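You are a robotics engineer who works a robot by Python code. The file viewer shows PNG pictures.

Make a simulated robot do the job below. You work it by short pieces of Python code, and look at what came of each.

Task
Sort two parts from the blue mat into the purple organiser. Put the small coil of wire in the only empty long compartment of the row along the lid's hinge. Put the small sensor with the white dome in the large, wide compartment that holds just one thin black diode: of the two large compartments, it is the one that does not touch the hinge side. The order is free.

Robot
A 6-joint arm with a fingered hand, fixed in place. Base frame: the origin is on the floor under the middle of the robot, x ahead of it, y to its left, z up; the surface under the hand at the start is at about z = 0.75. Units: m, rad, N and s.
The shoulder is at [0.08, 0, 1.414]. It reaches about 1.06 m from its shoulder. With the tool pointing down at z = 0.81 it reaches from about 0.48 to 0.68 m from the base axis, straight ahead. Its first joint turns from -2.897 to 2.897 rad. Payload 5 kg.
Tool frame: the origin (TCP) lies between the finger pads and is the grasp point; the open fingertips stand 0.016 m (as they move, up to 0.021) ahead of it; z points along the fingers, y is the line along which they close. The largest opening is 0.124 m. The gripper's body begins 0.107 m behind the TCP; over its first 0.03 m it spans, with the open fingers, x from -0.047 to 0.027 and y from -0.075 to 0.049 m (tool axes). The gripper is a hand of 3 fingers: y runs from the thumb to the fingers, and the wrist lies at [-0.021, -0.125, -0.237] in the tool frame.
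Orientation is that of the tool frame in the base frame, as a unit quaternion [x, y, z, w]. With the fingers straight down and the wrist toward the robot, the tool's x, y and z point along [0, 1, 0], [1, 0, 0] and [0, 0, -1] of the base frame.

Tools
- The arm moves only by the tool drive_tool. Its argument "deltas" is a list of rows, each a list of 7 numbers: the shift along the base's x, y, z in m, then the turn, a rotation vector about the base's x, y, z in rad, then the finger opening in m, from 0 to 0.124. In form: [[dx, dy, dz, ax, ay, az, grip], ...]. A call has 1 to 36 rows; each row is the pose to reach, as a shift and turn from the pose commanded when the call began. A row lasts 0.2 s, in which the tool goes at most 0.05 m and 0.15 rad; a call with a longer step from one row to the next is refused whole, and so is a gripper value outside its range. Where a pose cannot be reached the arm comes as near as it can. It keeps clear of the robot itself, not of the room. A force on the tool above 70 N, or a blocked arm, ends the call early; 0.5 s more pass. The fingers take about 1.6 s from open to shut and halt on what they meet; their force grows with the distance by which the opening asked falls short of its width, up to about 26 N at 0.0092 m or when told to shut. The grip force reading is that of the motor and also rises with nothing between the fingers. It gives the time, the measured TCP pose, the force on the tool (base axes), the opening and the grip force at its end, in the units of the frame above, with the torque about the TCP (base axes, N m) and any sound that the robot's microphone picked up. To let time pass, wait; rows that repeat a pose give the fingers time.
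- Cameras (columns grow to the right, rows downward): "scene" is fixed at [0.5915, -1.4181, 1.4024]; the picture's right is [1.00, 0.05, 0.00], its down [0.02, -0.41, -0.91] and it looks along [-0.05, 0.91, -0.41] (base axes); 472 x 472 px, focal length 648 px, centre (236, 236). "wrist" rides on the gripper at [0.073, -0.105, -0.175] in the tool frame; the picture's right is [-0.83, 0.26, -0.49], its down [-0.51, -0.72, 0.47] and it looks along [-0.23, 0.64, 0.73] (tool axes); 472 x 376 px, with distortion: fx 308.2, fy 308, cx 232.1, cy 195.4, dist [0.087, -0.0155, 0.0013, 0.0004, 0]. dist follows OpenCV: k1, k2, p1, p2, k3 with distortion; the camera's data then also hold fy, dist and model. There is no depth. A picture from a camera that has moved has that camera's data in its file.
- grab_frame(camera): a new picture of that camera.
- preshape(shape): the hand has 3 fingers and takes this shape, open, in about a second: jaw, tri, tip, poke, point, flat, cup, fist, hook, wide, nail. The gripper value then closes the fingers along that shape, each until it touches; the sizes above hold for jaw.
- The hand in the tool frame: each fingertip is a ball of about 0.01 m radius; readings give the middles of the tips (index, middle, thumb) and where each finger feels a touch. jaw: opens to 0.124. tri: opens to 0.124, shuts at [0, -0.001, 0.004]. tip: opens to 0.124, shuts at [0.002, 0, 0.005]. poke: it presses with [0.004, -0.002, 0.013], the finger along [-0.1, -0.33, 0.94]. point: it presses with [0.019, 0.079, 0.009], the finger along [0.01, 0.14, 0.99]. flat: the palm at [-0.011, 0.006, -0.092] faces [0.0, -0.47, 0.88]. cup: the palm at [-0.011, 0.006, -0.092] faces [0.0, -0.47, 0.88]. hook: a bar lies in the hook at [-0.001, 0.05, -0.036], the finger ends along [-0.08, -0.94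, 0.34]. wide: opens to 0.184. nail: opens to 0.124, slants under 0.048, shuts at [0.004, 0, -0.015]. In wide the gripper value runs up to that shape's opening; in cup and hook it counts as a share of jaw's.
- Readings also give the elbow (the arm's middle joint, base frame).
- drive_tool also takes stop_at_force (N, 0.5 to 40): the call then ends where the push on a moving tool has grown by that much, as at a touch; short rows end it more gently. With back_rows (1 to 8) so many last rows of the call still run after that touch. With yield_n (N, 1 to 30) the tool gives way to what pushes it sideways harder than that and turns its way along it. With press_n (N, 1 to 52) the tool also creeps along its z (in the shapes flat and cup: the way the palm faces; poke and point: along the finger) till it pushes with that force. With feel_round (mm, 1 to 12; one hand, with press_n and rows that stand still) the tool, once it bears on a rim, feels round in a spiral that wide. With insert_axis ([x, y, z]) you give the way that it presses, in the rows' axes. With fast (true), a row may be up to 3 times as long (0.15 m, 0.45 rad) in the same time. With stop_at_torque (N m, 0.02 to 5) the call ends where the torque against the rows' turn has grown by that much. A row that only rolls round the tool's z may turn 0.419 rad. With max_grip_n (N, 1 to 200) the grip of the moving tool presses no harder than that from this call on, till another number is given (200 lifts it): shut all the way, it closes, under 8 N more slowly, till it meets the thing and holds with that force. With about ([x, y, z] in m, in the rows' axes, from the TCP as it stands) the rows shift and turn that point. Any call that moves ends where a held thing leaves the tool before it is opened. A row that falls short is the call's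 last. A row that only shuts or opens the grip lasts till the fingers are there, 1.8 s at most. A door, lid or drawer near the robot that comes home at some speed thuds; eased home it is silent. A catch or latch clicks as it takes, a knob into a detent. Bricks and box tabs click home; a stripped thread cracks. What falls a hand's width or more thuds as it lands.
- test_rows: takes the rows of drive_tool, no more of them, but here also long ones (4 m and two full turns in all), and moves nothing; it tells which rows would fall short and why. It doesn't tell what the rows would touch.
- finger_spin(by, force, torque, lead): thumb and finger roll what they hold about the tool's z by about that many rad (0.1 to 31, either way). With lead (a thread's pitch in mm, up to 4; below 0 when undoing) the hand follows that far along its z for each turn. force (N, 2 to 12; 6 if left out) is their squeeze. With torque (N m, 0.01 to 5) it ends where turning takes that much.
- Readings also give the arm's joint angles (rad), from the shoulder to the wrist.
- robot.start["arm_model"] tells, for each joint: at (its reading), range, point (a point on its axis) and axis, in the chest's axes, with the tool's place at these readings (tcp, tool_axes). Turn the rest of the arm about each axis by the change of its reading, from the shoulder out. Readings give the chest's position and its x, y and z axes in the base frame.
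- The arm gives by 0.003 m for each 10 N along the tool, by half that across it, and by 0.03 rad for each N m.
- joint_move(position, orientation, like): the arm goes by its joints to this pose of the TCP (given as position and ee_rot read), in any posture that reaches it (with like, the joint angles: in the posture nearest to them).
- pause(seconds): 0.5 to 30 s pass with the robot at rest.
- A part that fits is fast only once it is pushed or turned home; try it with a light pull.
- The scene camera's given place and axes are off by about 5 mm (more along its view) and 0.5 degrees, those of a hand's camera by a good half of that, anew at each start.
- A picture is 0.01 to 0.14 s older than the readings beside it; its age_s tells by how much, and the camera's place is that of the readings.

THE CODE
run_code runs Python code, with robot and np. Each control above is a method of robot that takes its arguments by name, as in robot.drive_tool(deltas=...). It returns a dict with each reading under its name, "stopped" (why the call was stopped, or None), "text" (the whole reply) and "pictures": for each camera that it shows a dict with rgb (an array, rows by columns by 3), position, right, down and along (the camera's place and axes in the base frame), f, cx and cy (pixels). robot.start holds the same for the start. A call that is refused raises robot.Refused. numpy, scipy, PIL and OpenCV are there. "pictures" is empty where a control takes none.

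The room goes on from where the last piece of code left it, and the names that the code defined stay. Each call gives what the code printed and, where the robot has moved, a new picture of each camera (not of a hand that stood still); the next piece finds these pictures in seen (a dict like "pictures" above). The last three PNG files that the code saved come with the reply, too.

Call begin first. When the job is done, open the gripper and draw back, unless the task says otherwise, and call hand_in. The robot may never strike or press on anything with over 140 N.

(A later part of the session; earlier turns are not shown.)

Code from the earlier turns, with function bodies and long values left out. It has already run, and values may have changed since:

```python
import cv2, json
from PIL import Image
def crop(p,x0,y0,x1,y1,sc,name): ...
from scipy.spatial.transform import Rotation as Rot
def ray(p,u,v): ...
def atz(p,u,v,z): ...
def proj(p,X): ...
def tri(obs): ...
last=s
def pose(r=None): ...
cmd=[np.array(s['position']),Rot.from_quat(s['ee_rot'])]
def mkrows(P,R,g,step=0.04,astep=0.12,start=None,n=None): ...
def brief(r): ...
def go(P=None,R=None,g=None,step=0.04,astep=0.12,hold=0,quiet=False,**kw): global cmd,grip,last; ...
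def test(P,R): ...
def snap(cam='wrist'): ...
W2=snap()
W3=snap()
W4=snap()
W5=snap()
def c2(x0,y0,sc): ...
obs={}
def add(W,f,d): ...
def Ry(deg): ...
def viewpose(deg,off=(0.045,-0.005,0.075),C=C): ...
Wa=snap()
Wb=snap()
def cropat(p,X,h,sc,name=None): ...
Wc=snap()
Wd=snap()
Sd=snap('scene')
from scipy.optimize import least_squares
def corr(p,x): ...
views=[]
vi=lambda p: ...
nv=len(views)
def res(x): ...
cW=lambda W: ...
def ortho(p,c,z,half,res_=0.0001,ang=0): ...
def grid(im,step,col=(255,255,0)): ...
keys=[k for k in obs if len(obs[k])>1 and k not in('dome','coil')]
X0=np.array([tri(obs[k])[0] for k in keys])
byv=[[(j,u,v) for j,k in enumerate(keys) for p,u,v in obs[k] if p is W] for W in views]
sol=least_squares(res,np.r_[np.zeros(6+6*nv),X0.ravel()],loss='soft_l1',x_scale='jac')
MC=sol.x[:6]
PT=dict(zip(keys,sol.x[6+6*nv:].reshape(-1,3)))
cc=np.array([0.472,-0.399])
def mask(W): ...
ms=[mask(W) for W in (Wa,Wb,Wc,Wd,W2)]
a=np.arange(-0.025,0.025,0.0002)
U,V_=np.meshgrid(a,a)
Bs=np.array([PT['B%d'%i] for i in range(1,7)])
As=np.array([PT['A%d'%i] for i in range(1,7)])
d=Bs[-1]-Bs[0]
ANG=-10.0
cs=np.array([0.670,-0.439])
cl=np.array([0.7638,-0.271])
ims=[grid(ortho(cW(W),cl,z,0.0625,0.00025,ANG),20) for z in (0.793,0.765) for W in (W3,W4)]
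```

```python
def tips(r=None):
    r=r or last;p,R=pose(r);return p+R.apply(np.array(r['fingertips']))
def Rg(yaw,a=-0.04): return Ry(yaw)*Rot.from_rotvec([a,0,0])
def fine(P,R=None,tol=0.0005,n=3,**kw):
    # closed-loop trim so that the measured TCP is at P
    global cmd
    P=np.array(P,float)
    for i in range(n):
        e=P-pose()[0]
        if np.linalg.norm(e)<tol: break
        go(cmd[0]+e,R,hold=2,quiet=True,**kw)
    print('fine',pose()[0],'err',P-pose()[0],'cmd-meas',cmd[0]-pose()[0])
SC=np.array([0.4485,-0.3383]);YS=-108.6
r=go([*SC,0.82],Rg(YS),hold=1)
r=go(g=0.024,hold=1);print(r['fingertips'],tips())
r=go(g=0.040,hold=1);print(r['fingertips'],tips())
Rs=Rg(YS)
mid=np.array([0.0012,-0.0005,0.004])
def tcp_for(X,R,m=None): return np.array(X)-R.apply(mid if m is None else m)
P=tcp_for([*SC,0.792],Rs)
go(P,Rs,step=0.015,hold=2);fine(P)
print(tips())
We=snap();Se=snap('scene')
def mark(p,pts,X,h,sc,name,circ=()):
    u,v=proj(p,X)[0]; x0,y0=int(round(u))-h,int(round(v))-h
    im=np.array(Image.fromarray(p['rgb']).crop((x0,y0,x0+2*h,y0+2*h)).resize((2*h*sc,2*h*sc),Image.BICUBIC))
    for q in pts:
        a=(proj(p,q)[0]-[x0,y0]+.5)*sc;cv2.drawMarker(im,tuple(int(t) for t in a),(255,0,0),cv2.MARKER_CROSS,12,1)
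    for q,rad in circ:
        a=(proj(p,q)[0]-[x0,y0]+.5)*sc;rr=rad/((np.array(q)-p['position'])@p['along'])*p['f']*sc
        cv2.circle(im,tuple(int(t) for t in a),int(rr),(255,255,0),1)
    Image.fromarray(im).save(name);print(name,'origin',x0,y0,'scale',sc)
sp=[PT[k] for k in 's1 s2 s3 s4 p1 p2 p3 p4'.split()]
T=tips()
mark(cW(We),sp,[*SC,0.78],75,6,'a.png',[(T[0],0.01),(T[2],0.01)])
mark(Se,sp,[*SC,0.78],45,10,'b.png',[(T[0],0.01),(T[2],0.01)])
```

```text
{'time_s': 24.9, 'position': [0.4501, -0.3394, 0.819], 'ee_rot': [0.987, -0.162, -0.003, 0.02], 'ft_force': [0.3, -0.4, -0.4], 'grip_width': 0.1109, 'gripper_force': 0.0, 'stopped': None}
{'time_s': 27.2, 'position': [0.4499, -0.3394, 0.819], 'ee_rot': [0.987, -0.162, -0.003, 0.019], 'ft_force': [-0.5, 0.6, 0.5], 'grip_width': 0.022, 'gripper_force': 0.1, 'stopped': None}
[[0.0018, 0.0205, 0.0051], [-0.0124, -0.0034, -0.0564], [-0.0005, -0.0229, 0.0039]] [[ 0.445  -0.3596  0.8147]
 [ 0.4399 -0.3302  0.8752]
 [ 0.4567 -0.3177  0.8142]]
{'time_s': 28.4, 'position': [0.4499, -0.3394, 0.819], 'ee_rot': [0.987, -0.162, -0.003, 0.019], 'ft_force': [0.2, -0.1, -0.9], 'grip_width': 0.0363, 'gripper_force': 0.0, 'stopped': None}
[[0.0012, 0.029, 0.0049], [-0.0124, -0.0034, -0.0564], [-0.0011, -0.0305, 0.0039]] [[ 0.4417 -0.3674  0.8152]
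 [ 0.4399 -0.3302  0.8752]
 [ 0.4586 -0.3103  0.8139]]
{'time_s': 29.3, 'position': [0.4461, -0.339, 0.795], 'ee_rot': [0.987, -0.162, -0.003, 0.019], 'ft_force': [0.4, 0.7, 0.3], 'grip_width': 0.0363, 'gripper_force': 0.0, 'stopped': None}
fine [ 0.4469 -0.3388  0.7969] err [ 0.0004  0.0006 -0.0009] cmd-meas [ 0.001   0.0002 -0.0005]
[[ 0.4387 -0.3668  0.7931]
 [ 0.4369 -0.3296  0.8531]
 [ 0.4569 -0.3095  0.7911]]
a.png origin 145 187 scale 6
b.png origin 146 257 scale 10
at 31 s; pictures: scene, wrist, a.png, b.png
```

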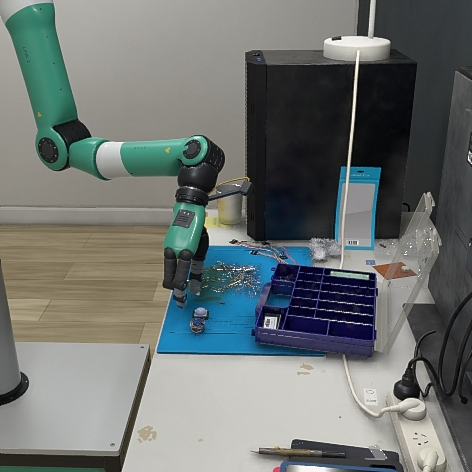

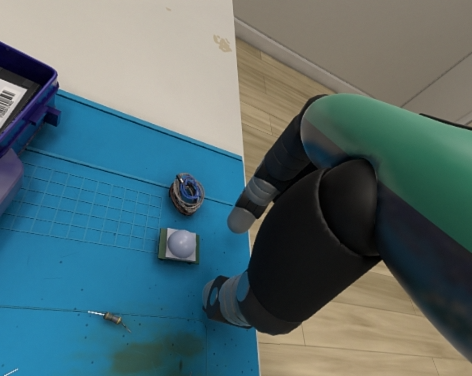

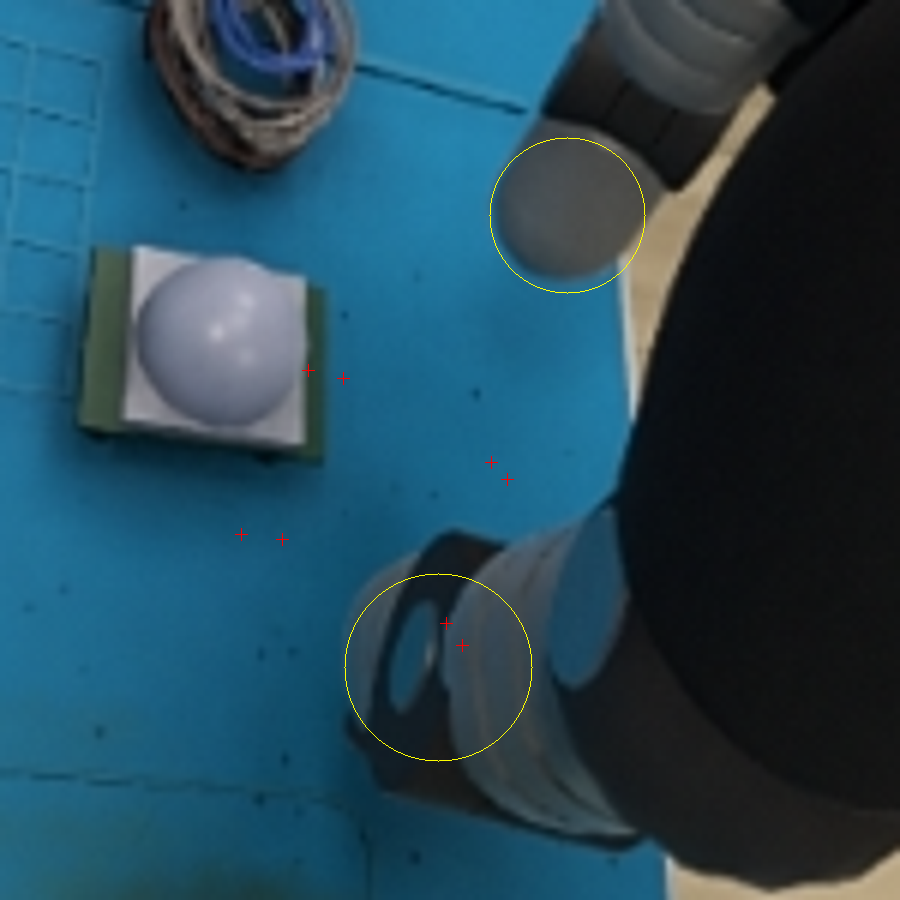

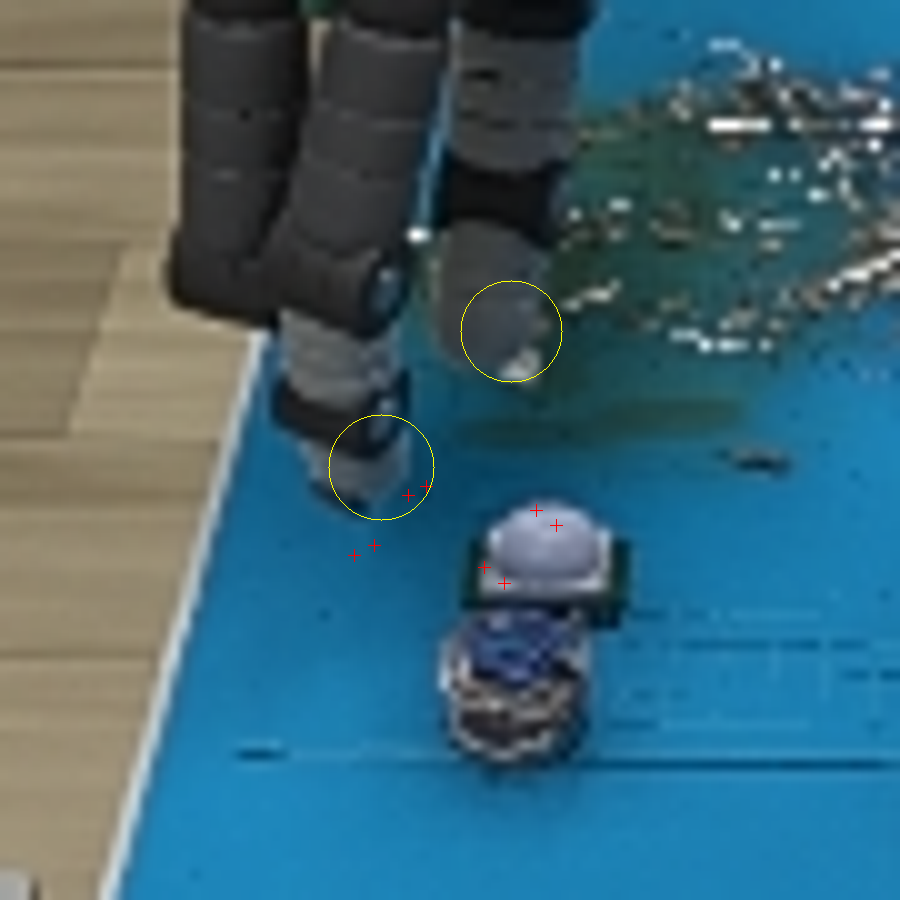

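```python
fe=c2(145,187,6);q=cW(We)
sw=np.array([atz(q,*fe(*a),0.7637) for a in [(134,246),(306,276),(304,444),(123,417)]])
pw=np.array([atz(q,*fe(*a),0.7609) for a in [(94,246),(326,289),(324,465),(79,427)]])
print(sw,sw.mean(0));print(pw,pw.mean(0))
for i in range(4):
    d=pw[(i+1)%4]-pw[i];print(np.linalg.norm(d),np.degrees(np.arctan2(d[1],d[0])))
print(last['text'])
r=robot.pause(seconds=2);last=r;print(r['text'])
Wf=snap();Sf=snap('scene')
ims=[grid(ortho(cW(W),[0.465,-0.37],0.762,0.05,0.0002),50) for W in (Wd,We,Wf)]
Image.fromarray(np.hstack(ims)).save('a.png')
A=np.hstack([S['rgb'][230:370,150:400] for S in (Sd,Sf)]);D=np.abs(Sd['rgb'].astype(int)-Sf['rgb'])[230:370,150:400].clip(0,85)*3
Image.fromarray(np.vstack([A,np.hstack([D,D]).astype(np.uint8)])).resize((1500,840),Image.BICUBIC).save('b.png')
```

```text
[[ 0.4852 -0.3657  0.7637]
 [ 0.4615 -0.3666  0.7637]
 [ 0.461  -0.3434  0.7637]
 [ 0.4845 -0.3429  0.7637]] [ 0.473  -0.3546  0.7637]
[[ 0.4894 -0.366   0.7609]
 [ 0.4573 -0.3669  0.7609]
 [ 0.4569 -0.3423  0.7609]
 [ 0.4889 -0.342   0.7609]] [ 0.4731 -0.3543  0.7609]
0.032167174022766684 -178.43753433575506
0.024605418275608498 90.89096754979927
0.031982394510056335 0.5490833676844356
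0.02403829204092628 -88.67251075659391
time_s: 31.4
position: [0.4469, -0.3388, 0.7969]
ee_rot: [0.987, -0.162, -0.003, 0.019]
ft_force: [0.5, 0.8, -0.2]
mean force: [0.3, -0.2, 0.09]
torque: [0.01, 0.01, 0.01]
grip_width: 0.0363
gripper_force: 0.0
shape: tip
fingertips: [[0.0012, 0.029, 0.0049], [-0.0124, -0.0034, -0.0564], [0.0001, -0.0312, 0.0046]]
joint angles: [0.483, 0.077, 0.0, 1.67, -0.677, -1.609, 1.337]
elbow: [0.1419, -0.0321, 1.0037]
joints allow a turn about the tool's z of: [0.698, -3.316]
chest position: [-0.0005, -0.0003, 1.4137]
chest axes: [[1.0, -0.0002, 0.0], [0.0002, 1.0, 0.0], [0.0, 0.0, 1.0]]
time_s: 33.4
position: [0.447, -0.3388, 0.7969]
ee_rot: [0.987, -0.162, -0.003, 0.019]
ft_force: [-0.6, 0.3, -0.3]
mean force: [-0.22, -0.09, -0.24]
torque: [-0.03, -0.03, 0.01]
grip_width: 0.0363
gripper_force: 0.0
shape: tip
fingertips: [[0.0012, 0.029, 0.0049], [-0.0124, -0.0034, -0.0564], [0.0001, -0.0312, 0.0046]]
joint angles: [0.483, 0.077, 0.0, 1.67, -0.677, -1.607, 1.337]
elbow: [0.1419, -0.0321, 1.0037]
chest position: [-0.0005, -0.0003, 1.4137]
chest axes: [[1.0, -0.0002, 0.0], [0.0002, 1.0, 0.0], [0.0, 0.0, 1.0]]
at 33 s; pictures: scene, wrist, a.png, b.png
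```

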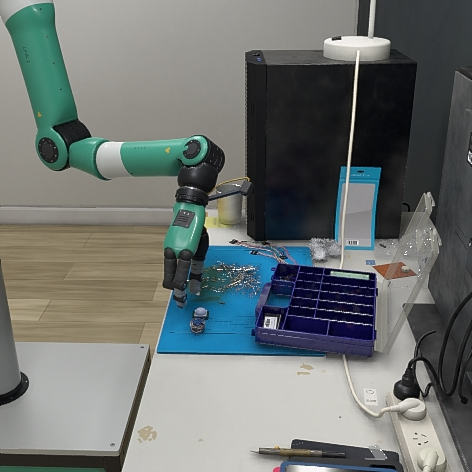

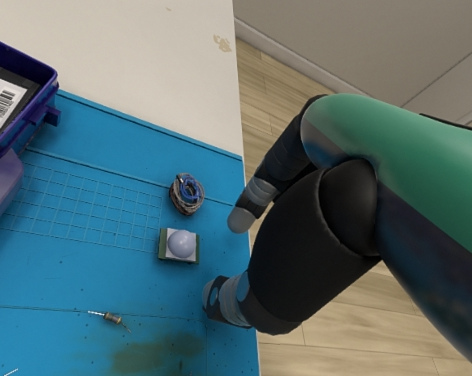

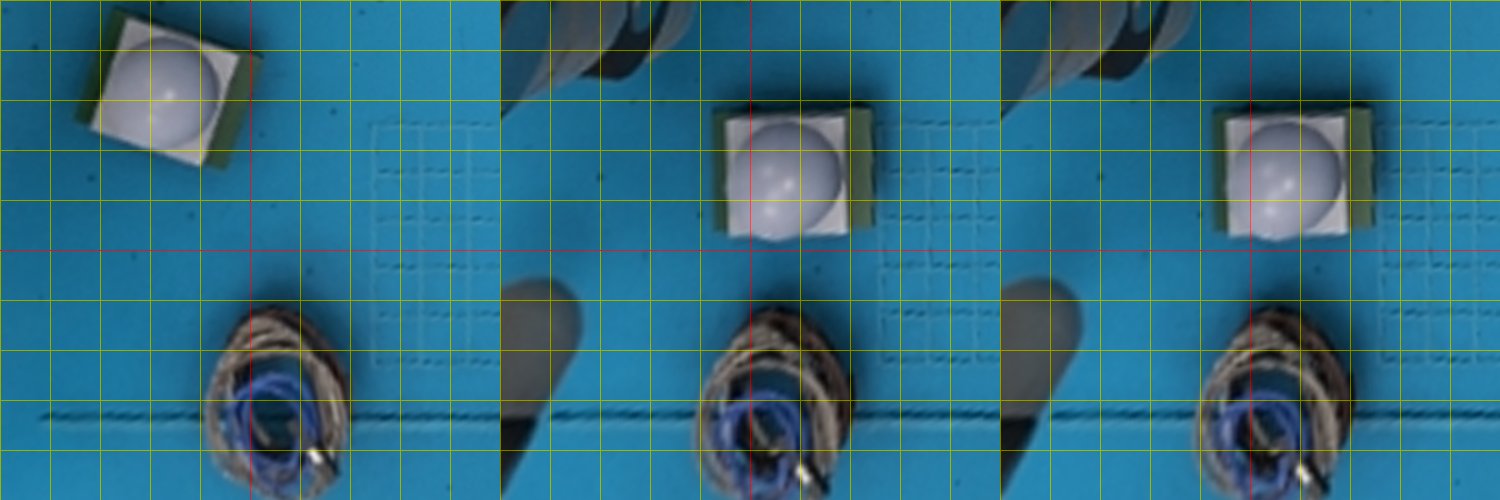

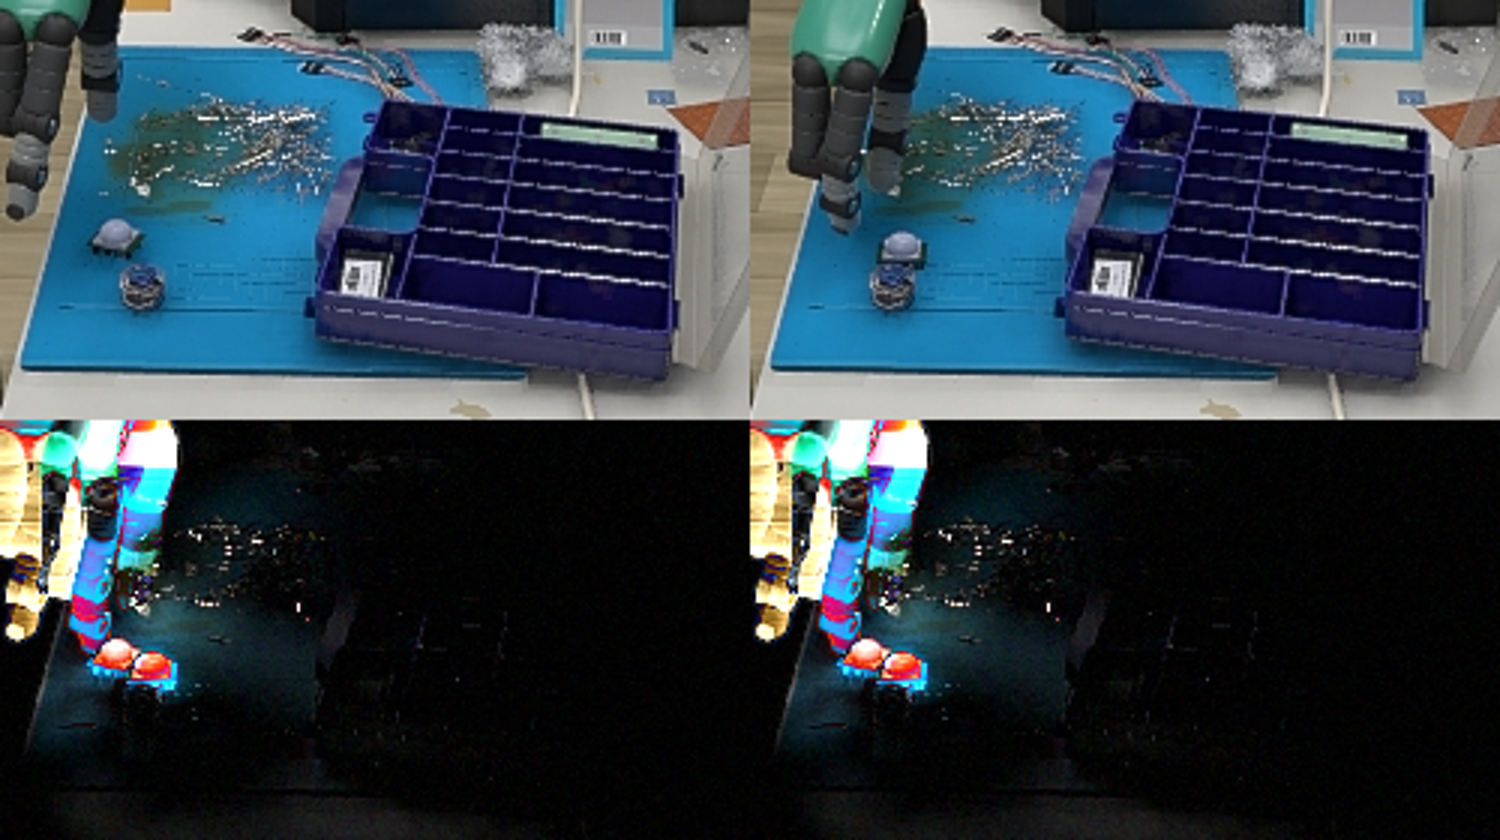

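```python
SC=np.array([0.4730,-0.3545]);YS=1.0
go(cmd[0]+[0,0,0.035])
Rs=Rg(YS,-0.02);mid=np.array([0.0008,-0.001,0.0046])
go(tcp_for([*SC,0.825],Rs),Rs,g=0.048,hold=1)
P=tcp_for([*SC,0.797],Rs)
go(P,Rs,step=0.01,hold=2);fine(P)
print(last['fingertips'],tips())
Wg=snap();Sg=snap('scene');T=tips()
mark(cW(Wg),list(sw)+list(pw),[*SC,0.78],75,6,'a.png',[(T[0],0.01),(T[2],0.01)])
mark(Sg,[],[*SC,0.78],45,10,'b.png',[(T[0],0.01),(T[2],0.01)])
```

```text
{'time_s': 34.1, 'position': [0.4476, -0.3384, 0.8323], 'ee_rot': [0.987, -0.162, -0.002, 0.019], 'ft_force': [0.1, 1.3, -0.2], 'grip_width': 0.0363, 'gripper_force': 0.1, 'stopped': None}
{'time_s': 37.8, 'position': [0.4742, -0.3532, 0.8295], 'ee_rot': [0.699, 0.715, 0.01, 0.007], 'ft_force': [-0.3, 0.0, -0.1], 'grip_width': 0.0437, 'gripper_force': 0.1, 'stopped': None}
{'time_s': 38.8, 'position': [0.4736, -0.3556, 0.801], 'ee_rot': [0.701, 0.713, 0.008, 0.006], 'ft_force': [0.3, -0.8, -0.5], 'grip_width': 0.0437, 'gripper_force': 0.2, 'stopped': None}
fine [ 0.4742 -0.3544  0.8013] err [-0.0003 -0.0009  0.0003] cmd-meas [ 0.0008 -0.0006  0.0002]
[[0.0003, 0.0332, 0.0052], [-0.0124, -0.0034, -0.0564], [-0.0002, -0.0335, 0.0035]] [[ 0.5075 -0.3535  0.7968]
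 [ 0.4699 -0.367   0.8576]
 [ 0.4408 -0.3552  0.7971]]
a.png origin 141 191 scale 6
b.png origin 158 261 scale 10
at 41 s; pictures: scene, wrist, a.png, b.png
```

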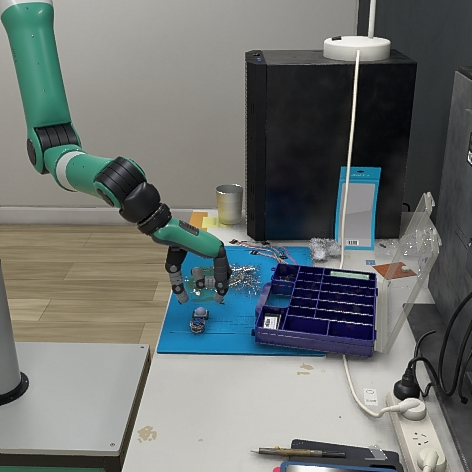

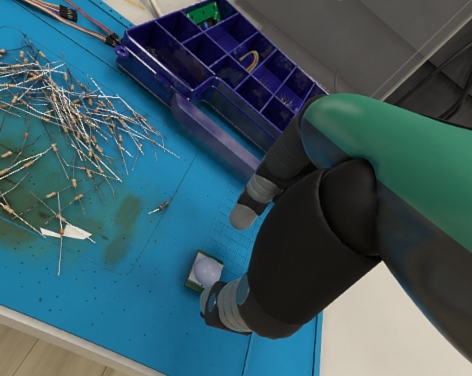

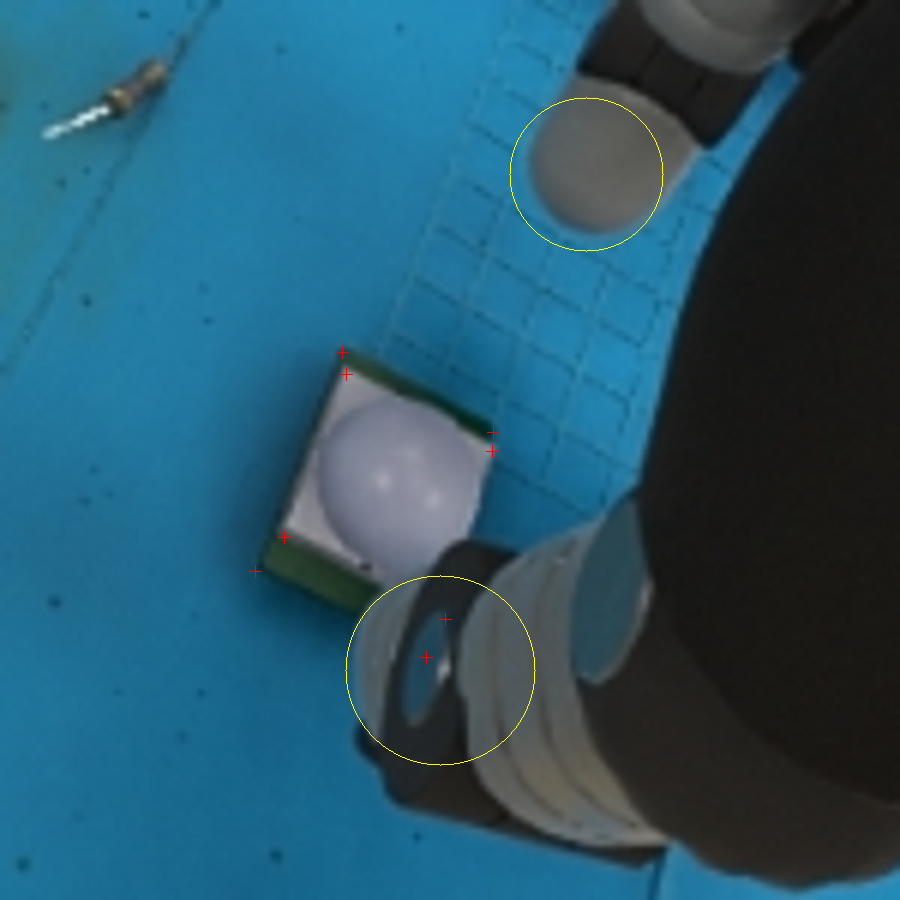

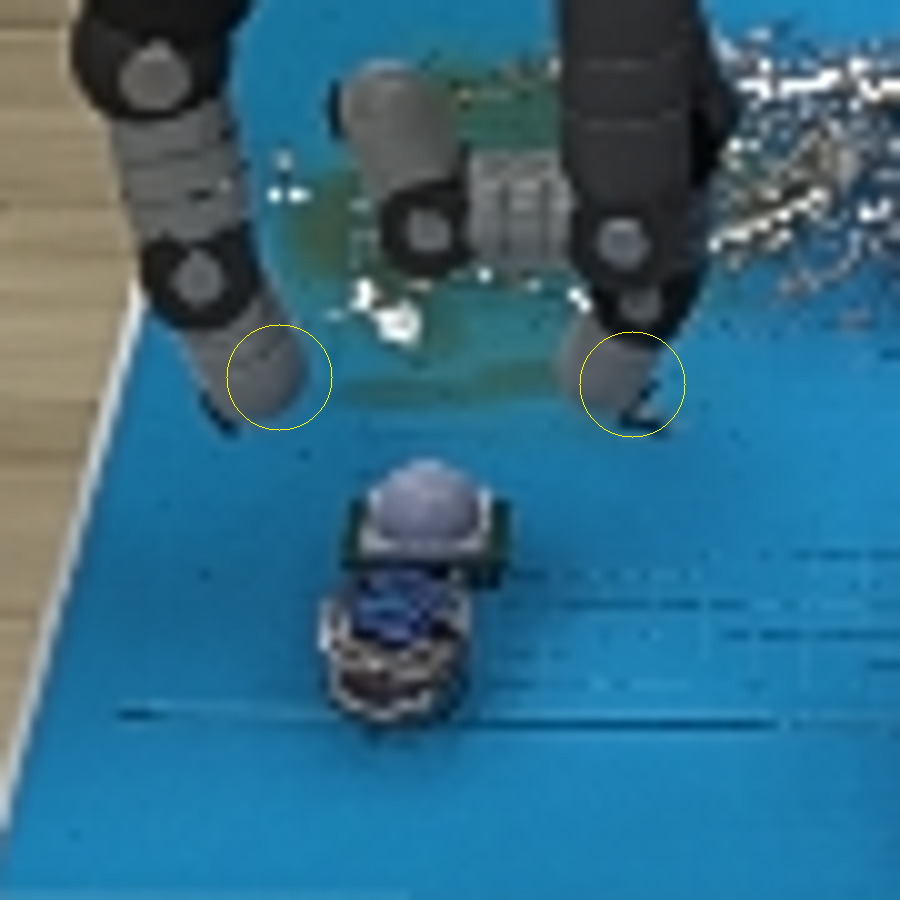

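```python
go(tcp_for([*SC,0.773],Rs),Rs,step=0.008,hold=1,stop_at_force=4)
fine(tcp_for([*SC,0.773],Rs))
r=go(cmd[0]+[0,0,-0.013],step=0.001,stop_at_force=2.5)
print(r['text']);print(tips())
Wh=snap();Sh=snap('scene');T=tips()
mark(cW(Wh),list(sw)+list(pw),[*SC,0.765],75,6,'a.png',[(T[0],0.01),(T[2],0.01)])
mark(Sh,[],[*SC,0.775],45,10,'b.png')
```

```text
{'time_s': 42.2, 'position': [0.4743, -0.3538, 0.7773], 'ee_rot': [0.701, 0.713, 0.009, 0.005], 'ft_force': [0.7, 0.2, 1.7], 'grip_width': 0.0437, 'gripper_force': 0.0, 'stopped': None}
fine [ 0.4745 -0.3562  0.7788] err [-0.0006  0.0009 -0.0012] cmd-meas [-0.0002  0.0004 -0.0005]
RESYNC time_s: 47.1
position: [0.4748, -0.3562, 0.7695]
ee_rot: [0.701, 0.713, 0.008, 0.006]
ft_force: [-0.2, 0.5, -0.2]
torque: [0.01, -0.04, 0.0]
grip_width: 0.0481
gripper_force: 0.0
shape: tip
fingertips: [[0.0003, 0.0332, 0.0052], [-0.0124, -0.0034, -0.0564], [0.0003, -0.0349, 0.003]]
joint angles: [0.962, 0.131, 0.0, 1.541, 0.564, -1.307, -1.026]
elbow: [0.1359, -0.0785, 1.0074]
joints allow a turn about the tool's z of: [3.142, -2.269]
chest position: [-0.0005, -0.0004, 1.4137]
chest axes: [[1.0, -0.0002, 0.0], [0.0002, 1.0, 0.0], [0.0, 0.0, 1.0]]
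stopped in row 11: the force on the tool changed by as much as was asked; the commanded pose now lies on the row's line, as far along as the tool got
time_s: 47.1
position: [0.4748, -0.3562, 0.7695]
ee_rot: [0.701, 0.713, 0.008, 0.006]
ft_force: [-0.2, 0.5, -0.2]
torque: [0.01, -0.04, 0.0]
grip_width: 0.0481
gripper_force: 0.0
shape: tip
fingertips: [[0.0003, 0.0332, 0.0052], [-0.0124, -0.0034, -0.0564], [0.0003, -0.0349, 0.003]]
joint angles: [0.962, 0.131, 0.0, 1.541, 0.564, -1.307, -1.026]
elbow: [0.1359, -0.0785, 1.0074]
joints allow a turn about the tool's z of: [3.142, -2.269]
chest position: [-0.0005, -0.0004, 1.4137]
chest axes: [[1.0, -0.0002, 0.0], [0.0002, 1.0, 0.0], [0.0, 0.0, 1.0]]
stopped in row 11: the force on the tool changed by as much as was asked; the commanded pose now lies on the row's line, as far along as the tool got
[[ 0.5081 -0.3553  0.765 ]
 [ 0.4705 -0.3688  0.8258]
 [ 0.44   -0.3565  0.7658]]
a.png origin 153 182 scale 6
b.png origin 158 264 scale 10
at 47 s; pictures: scene, wrist, a.png, b.png
```

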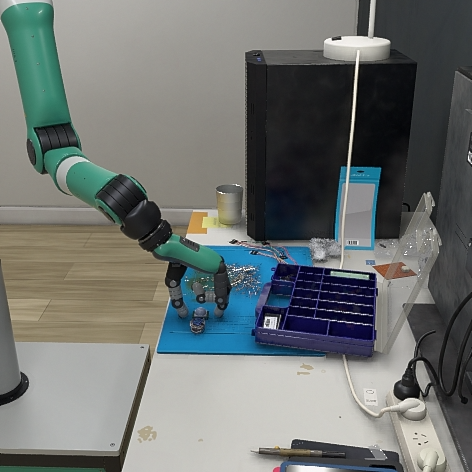

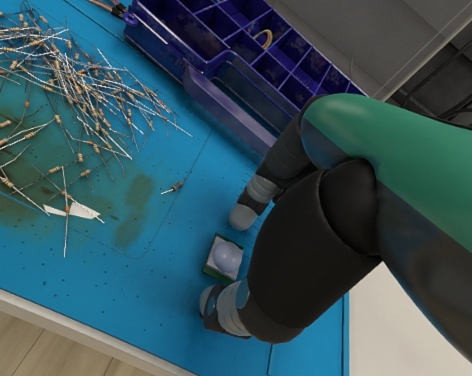

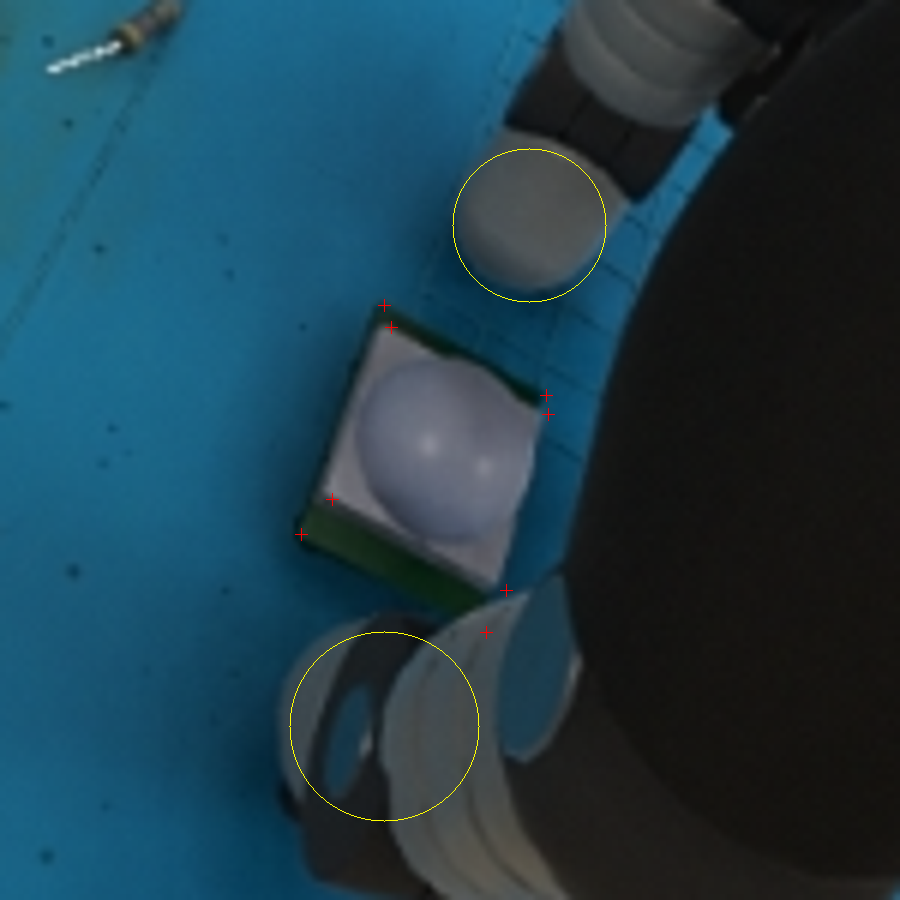

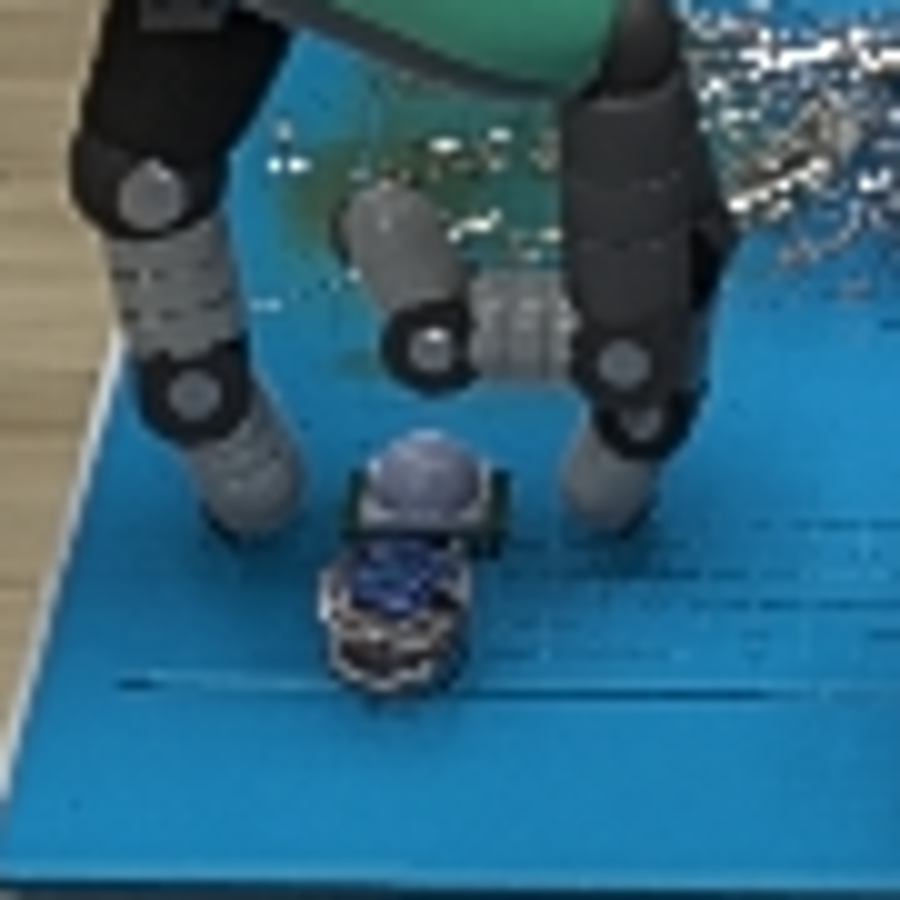

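```python
P=tcp_for([0.4730,-0.3542,0.7708],Rs)
go(P,Rs,hold=2);fine(P,n=2)
print(tips())
r=go(g=0.0,hold=3,max_grip_n=4);print(r['text']);print(tips())
Wi=snap();Si=snap('scene');T=tips()
mark(cW(Wi),list(sw)+list(pw),[*SC,0.765],60,7,'a.png',[(T[0],0.01),(T[2],0.01)])
mark(Si,[],[*SC,0.775],35,12,'b.png')
```

```text
{'time_s': 47.7, 'position': [0.4726, -0.354, 0.7762], 'ee_rot': [0.701, 0.713, 0.008, 0.006], 'ft_force': [0.2, 0.0, 0.2], 'grip_width': 0.0481, 'gripper_force': 0.0, 'stopped': None}
fine [ 0.4742 -0.3554  0.7757] err [-0.0003  0.0004 -0.0003] cmd-meas [ 0.0008 -0.0001 -0.0013]
[[ 0.5075 -0.3545  0.7712]
 [ 0.4699 -0.368   0.832 ]
 [ 0.4394 -0.3557  0.772 ]]
{'time_s': 51.5, 'position': [0.4742, -0.3554, 0.7762], 'ee_rot': [0.701, 0.713, 0.008, 0.006], 'ft_force': [0.1, -0.1, 2.2], 'grip_width': 0.0086, 'gripper_force': 4.3, 'stopped': None}
time_s: 51.5
position: [0.4742, -0.3554, 0.7762]
ee_rot: [0.701, 0.713, 0.008, 0.006]
ft_force: [0.1, -0.1, 2.2]
mean force: [0.06, 0.11, 0.65]
torque: [0.03, 0.01, 0.05]
grip_width: 0.0086
gripper_force: 4.3
shape: tip
fingertips: [[0.0033, 0.0147, 0.0052], [-0.0131, -0.0037, -0.0659], [0.0005, -0.0178, 0.0046]]
touch: [[0.0028, 0.0077, 0.0088], -, [0.0009, -0.0112, 0.0074]]
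joint angles: [0.963, 0.129, 0.0, 1.56, 0.562, -1.321, -1.018]
elbow: [0.1329, -0.0789, 1.0051]
joints allow a turn about the tool's z of: [2.967, -2.269]
chest position: [-0.0006, -0.0003, 1.4137]
chest axes: [[1.0, -0.0002, 0.0001], [0.0002, 1.0, 0.0], [-0.0001, 0.0, 1.0]]
[[ 0.4889 -0.3518  0.7713]
 [ 0.4694 -0.3688  0.842 ]
 [ 0.4565 -0.3552  0.7712]]
a.png origin 164 199 scale 7
b.png origin 168 274 scale 12
at 52 s; pictures: scene, wrist, a.png, b.png
```

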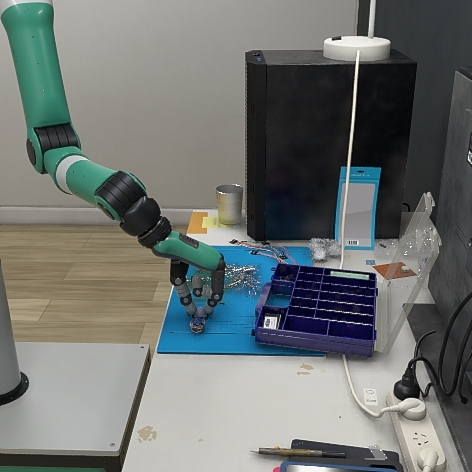

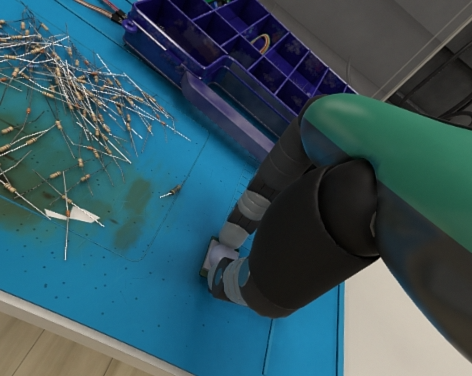

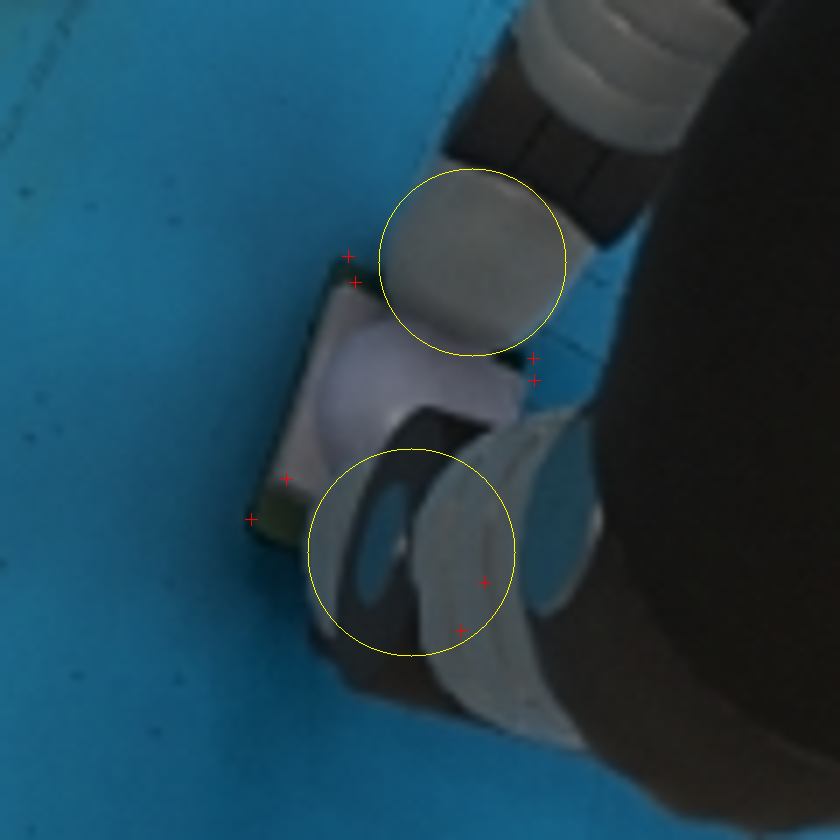

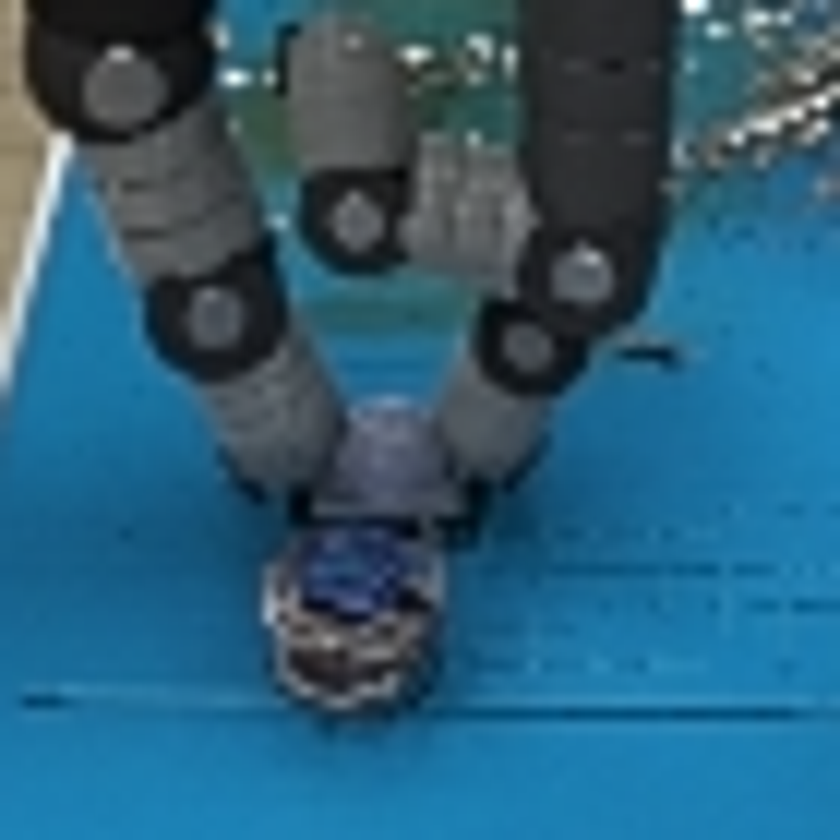

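```python
r=go(cmd[0]+[0,0,0.008],step=0.003,hold=1);print(r['text'])
Wj=snap()
r=robot.pause(seconds=4);last=r;print(r['text'])
Wk=snap();Sk=snap('scene');T=tips()
ims=[Image.fromarray(W['rgb']).crop((180,210,280,310)).resize((500,500),Image.BICUBIC) for W in (Wi,Wj,Wk)]
Image.fromarray(np.hstack(ims)).save('a.png')
mark(Sk,[],[*SC,0.775],35,12,'b.png')
```

```text
{'time_s': 52.6, 'position': [0.474, -0.3545, 0.783], 'ee_rot': [0.701, 0.713, 0.008, 0.006], 'ft_force': [0.4, 0.5, -0.7], 'grip_width': 0.0081, 'gripper_force': 4.1, 'stopped': None}
time_s: 52.6
position: [0.474, -0.3545, 0.783]
ee_rot: [0.701, 0.713, 0.008, 0.006]
ft_force: [0.4, 0.5, -0.7]
torque: [-0.04, -0.01, -0.03]
grip_width: 0.0081
gripper_force: 4.1
shape: tip
fingertips: [[0.0033, 0.0147, 0.0052], [-0.0131, -0.0037, -0.0659], [0.0005, -0.0178, 0.0046]]
touch: [[0.0023, 0.0083, 0.0088], -, [0.0006, -0.011, 0.0087]]
joint angles: [0.963, 0.127, 0.0, 1.58, 0.559, -1.337, -1.007]
elbow: [0.1329, -0.0789, 1.0051]
joints allow a turn about the tool's z of: [2.967, -1.92]
chest position: [-0.0005, -0.0004, 1.4137]
chest axes: [[1.0, -0.0002, 0.0], [0.0002, 1.0, 0.0], [0.0, 0.0, 1.0]]
time_s: 56.6
position: [0.474, -0.3545, 0.7831]
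ee_rot: [0.701, 0.713, 0.008, 0.006]
ft_force: [-0.7, 0.5, 0.2]
mean force: [0.05, 0.07, -0.12]
torque: [0.0, 0.0, 0.0]
grip_width: 0.008
gripper_force: 4.0
shape: tip
fingertips: [[0.0033, 0.0147, 0.0052], [-0.0131, -0.0037, -0.0659], [0.0005, -0.0178, 0.0046]]
touch: [[0.0032, 0.008, 0.0091], -, [0.0011, -0.0112, 0.0086]]
joint angles: [0.963, 0.129, 0.0, 1.58, 0.559, -1.337, -1.007]
elbow: [0.1329, -0.0789, 1.0051]
chest position: [-0.0005, -0.0004, 1.4137]
chest axes: [[1.0, -0.0002, 0.0], [0.0002, 1.0, 0.0], [0.0, 0.0, 1.0]]
b.png origin 168 274 scale 12
at 57 s; pictures: scene, wrist, a.png, b.png
```

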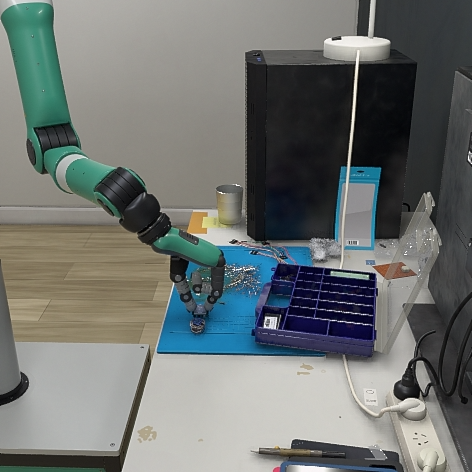

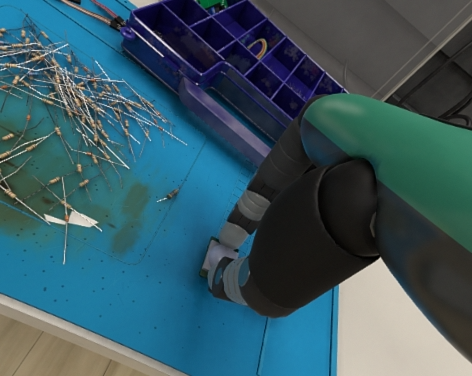

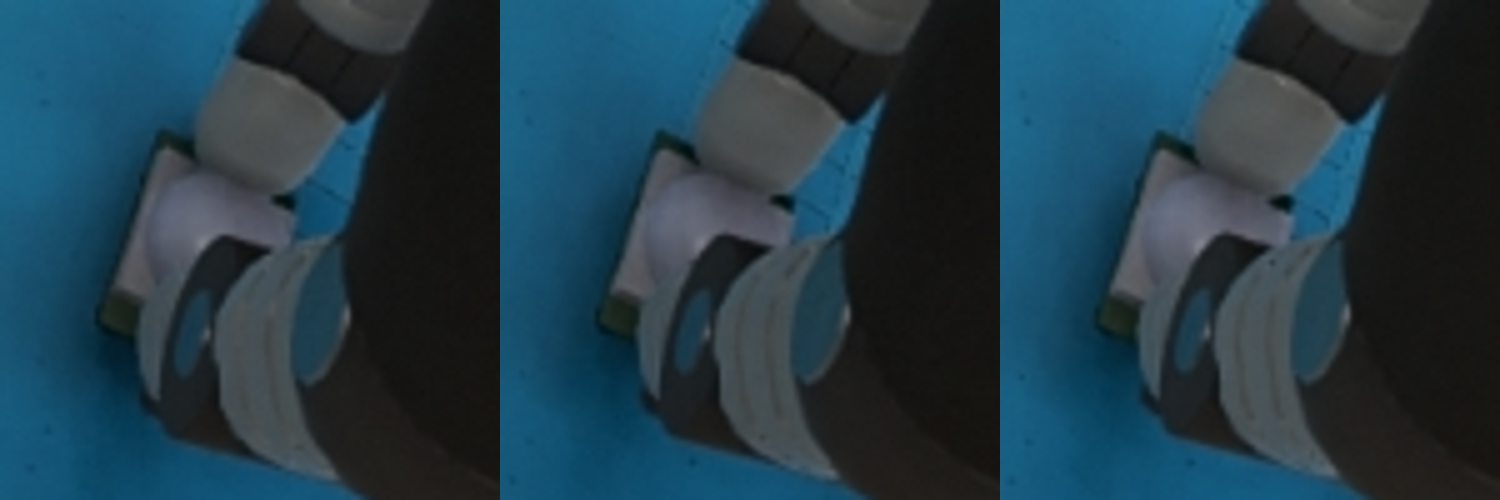

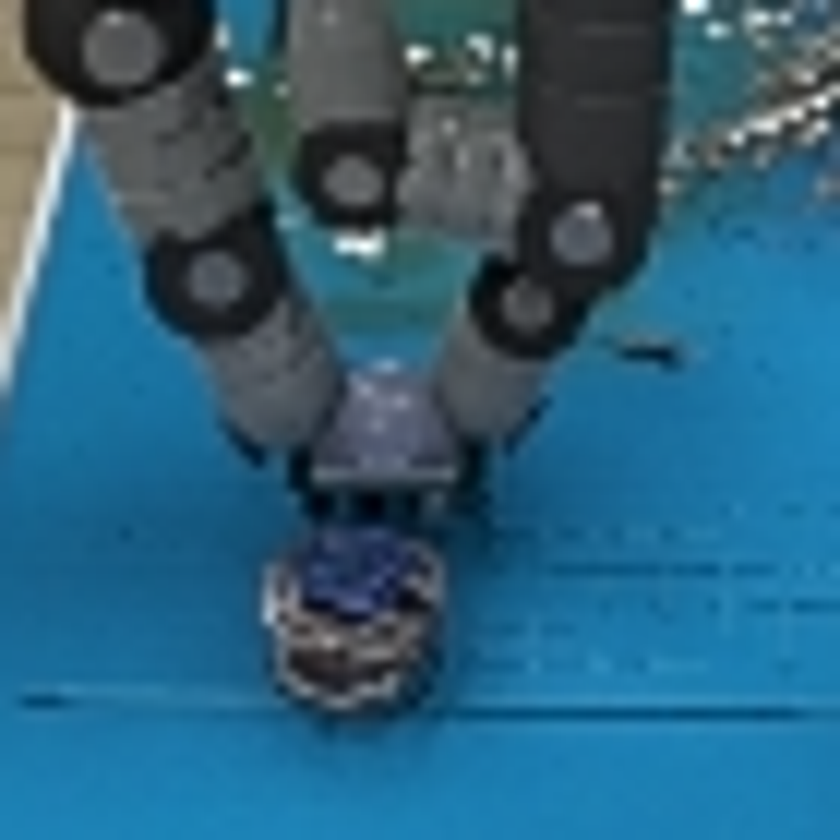

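```python
u_=np.array([np.cos(np.radians(ANG)),np.sin(np.radians(ANG)),0]);v_=np.array([-u_[1],u_[0],0])
ms_=np.array([0.0017,-0.0015,0.0226])   # sensor's bottom centre in the tool frame
go(cmd[0]+[0,0,0.052],step=0.008)
Rp=Rg(-10.5,-0.02)
TS=np.r_[cs,0]+0.001*u_+0.009*v_
P=tcp_for(TS+[0,0,0.812],Rp,ms_)
r=go(P,Rp,step=0.014,hold=2);print(r.get('touch'))
P=tcp_for(TS+[0,0,0.800],Rp,ms_)
r=go(P,Rp,step=0.004,hold=2);fine(P,n=2,tol=0.001);print(last['text'])
Wl=snap();Sl=snap('scene')
def rect(c,a0,a1,b0,b1,z): return [np.r_[c[:2],z]+a*u_+b*v_ for a,b in[(a0,b0),(a1,b0),(a1,b1),(a0,b1)]]
known=[PT[k] for k in 'A1 A2 A3 A4 A5 A6 B1 B2 B3 B4 B5 B6 C1 C2 C4 ring'.split()]
mark(cW(Wl),known+rect(cs,-.0388,.0388,-.025,.0265,.7935),TS+[0,0,0.8],110,4,'a.png')
mark(Sl,[],TS+[0,0,0.81],45,10,'b.png')
```

```text
{'time_s': 58.3, 'position': [0.4721, -0.3541, 0.8346], 'ee_rot': [0.701, 0.713, 0.008, 0.006], 'ft_force': [0.3, 0.3, -1.0], 'grip_width': 0.008, 'gripper_force': 4.2, 'stopped': None}
{'time_s': 62.0, 'position': [0.6716, -0.4321, 0.8363], 'ee_rot': [0.766, 0.642, 0.004, 0.006], 'ft_force': [0.2, -0.3, -0.3], 'grip_width': 0.008, 'gripper_force': 3.5, 'stopped': None}
[[0.0036, 0.0067, 0.0089], None, [0.0015, -0.0113, 0.0085]]
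{'time_s': 63.3, 'position': [0.6723, -0.4314, 0.8228], 'ee_rot': [0.767, 0.642, 0.004, 0.007], 'ft_force': [0.9, 0.1, -0.9], 'grip_width': 0.008, 'gripper_force': 4.1, 'stopped': None}
fine [ 0.6731 -0.4329  0.823 ] err [ 0.0002  0.0007 -0.0004] cmd-meas [ 0.0011 -0.     -0.0005]
time_s: 64.0
position: [0.6731, -0.4329, 0.823]
ee_rot: [0.767, 0.642, 0.004, 0.007]
ft_force: [0.5, 0.4, 0.7]
mean force: [-0.05, 0.41, -0.08]
torque: [-0.02, 0.03, -0.03]
grip_width: 0.008
gripper_force: 4.2
shape: tip
fingertips: [[0.0023, 0.0142, 0.0057], [-0.0131, -0.0037, -0.0659], [0.0005, -0.0178, 0.0046]]
touch: [[0.0032, 0.0073, 0.0087], -, [0.001, -0.0114, 0.0086]]
joint angles: [0.749, 0.588, 0.0, 1.004, 0.393, -1.049, -0.677]
elbow: [0.2737, -0.1826, 1.09]
joints allow a turn about the tool's z of: [1.745, -0.524]
chest position: [-0.0005, -0.0004, 1.4137]
chest axes: [[1.0, -0.0002, 0.0], [0.0002, 1.0, 0.0001], [0.0, -0.0001, 1.0]]
a.png origin 104 154 scale 4
b.png origin 266 271 scale 10
at 64 s; pictures: scene, wrist, a.png, b.png
```

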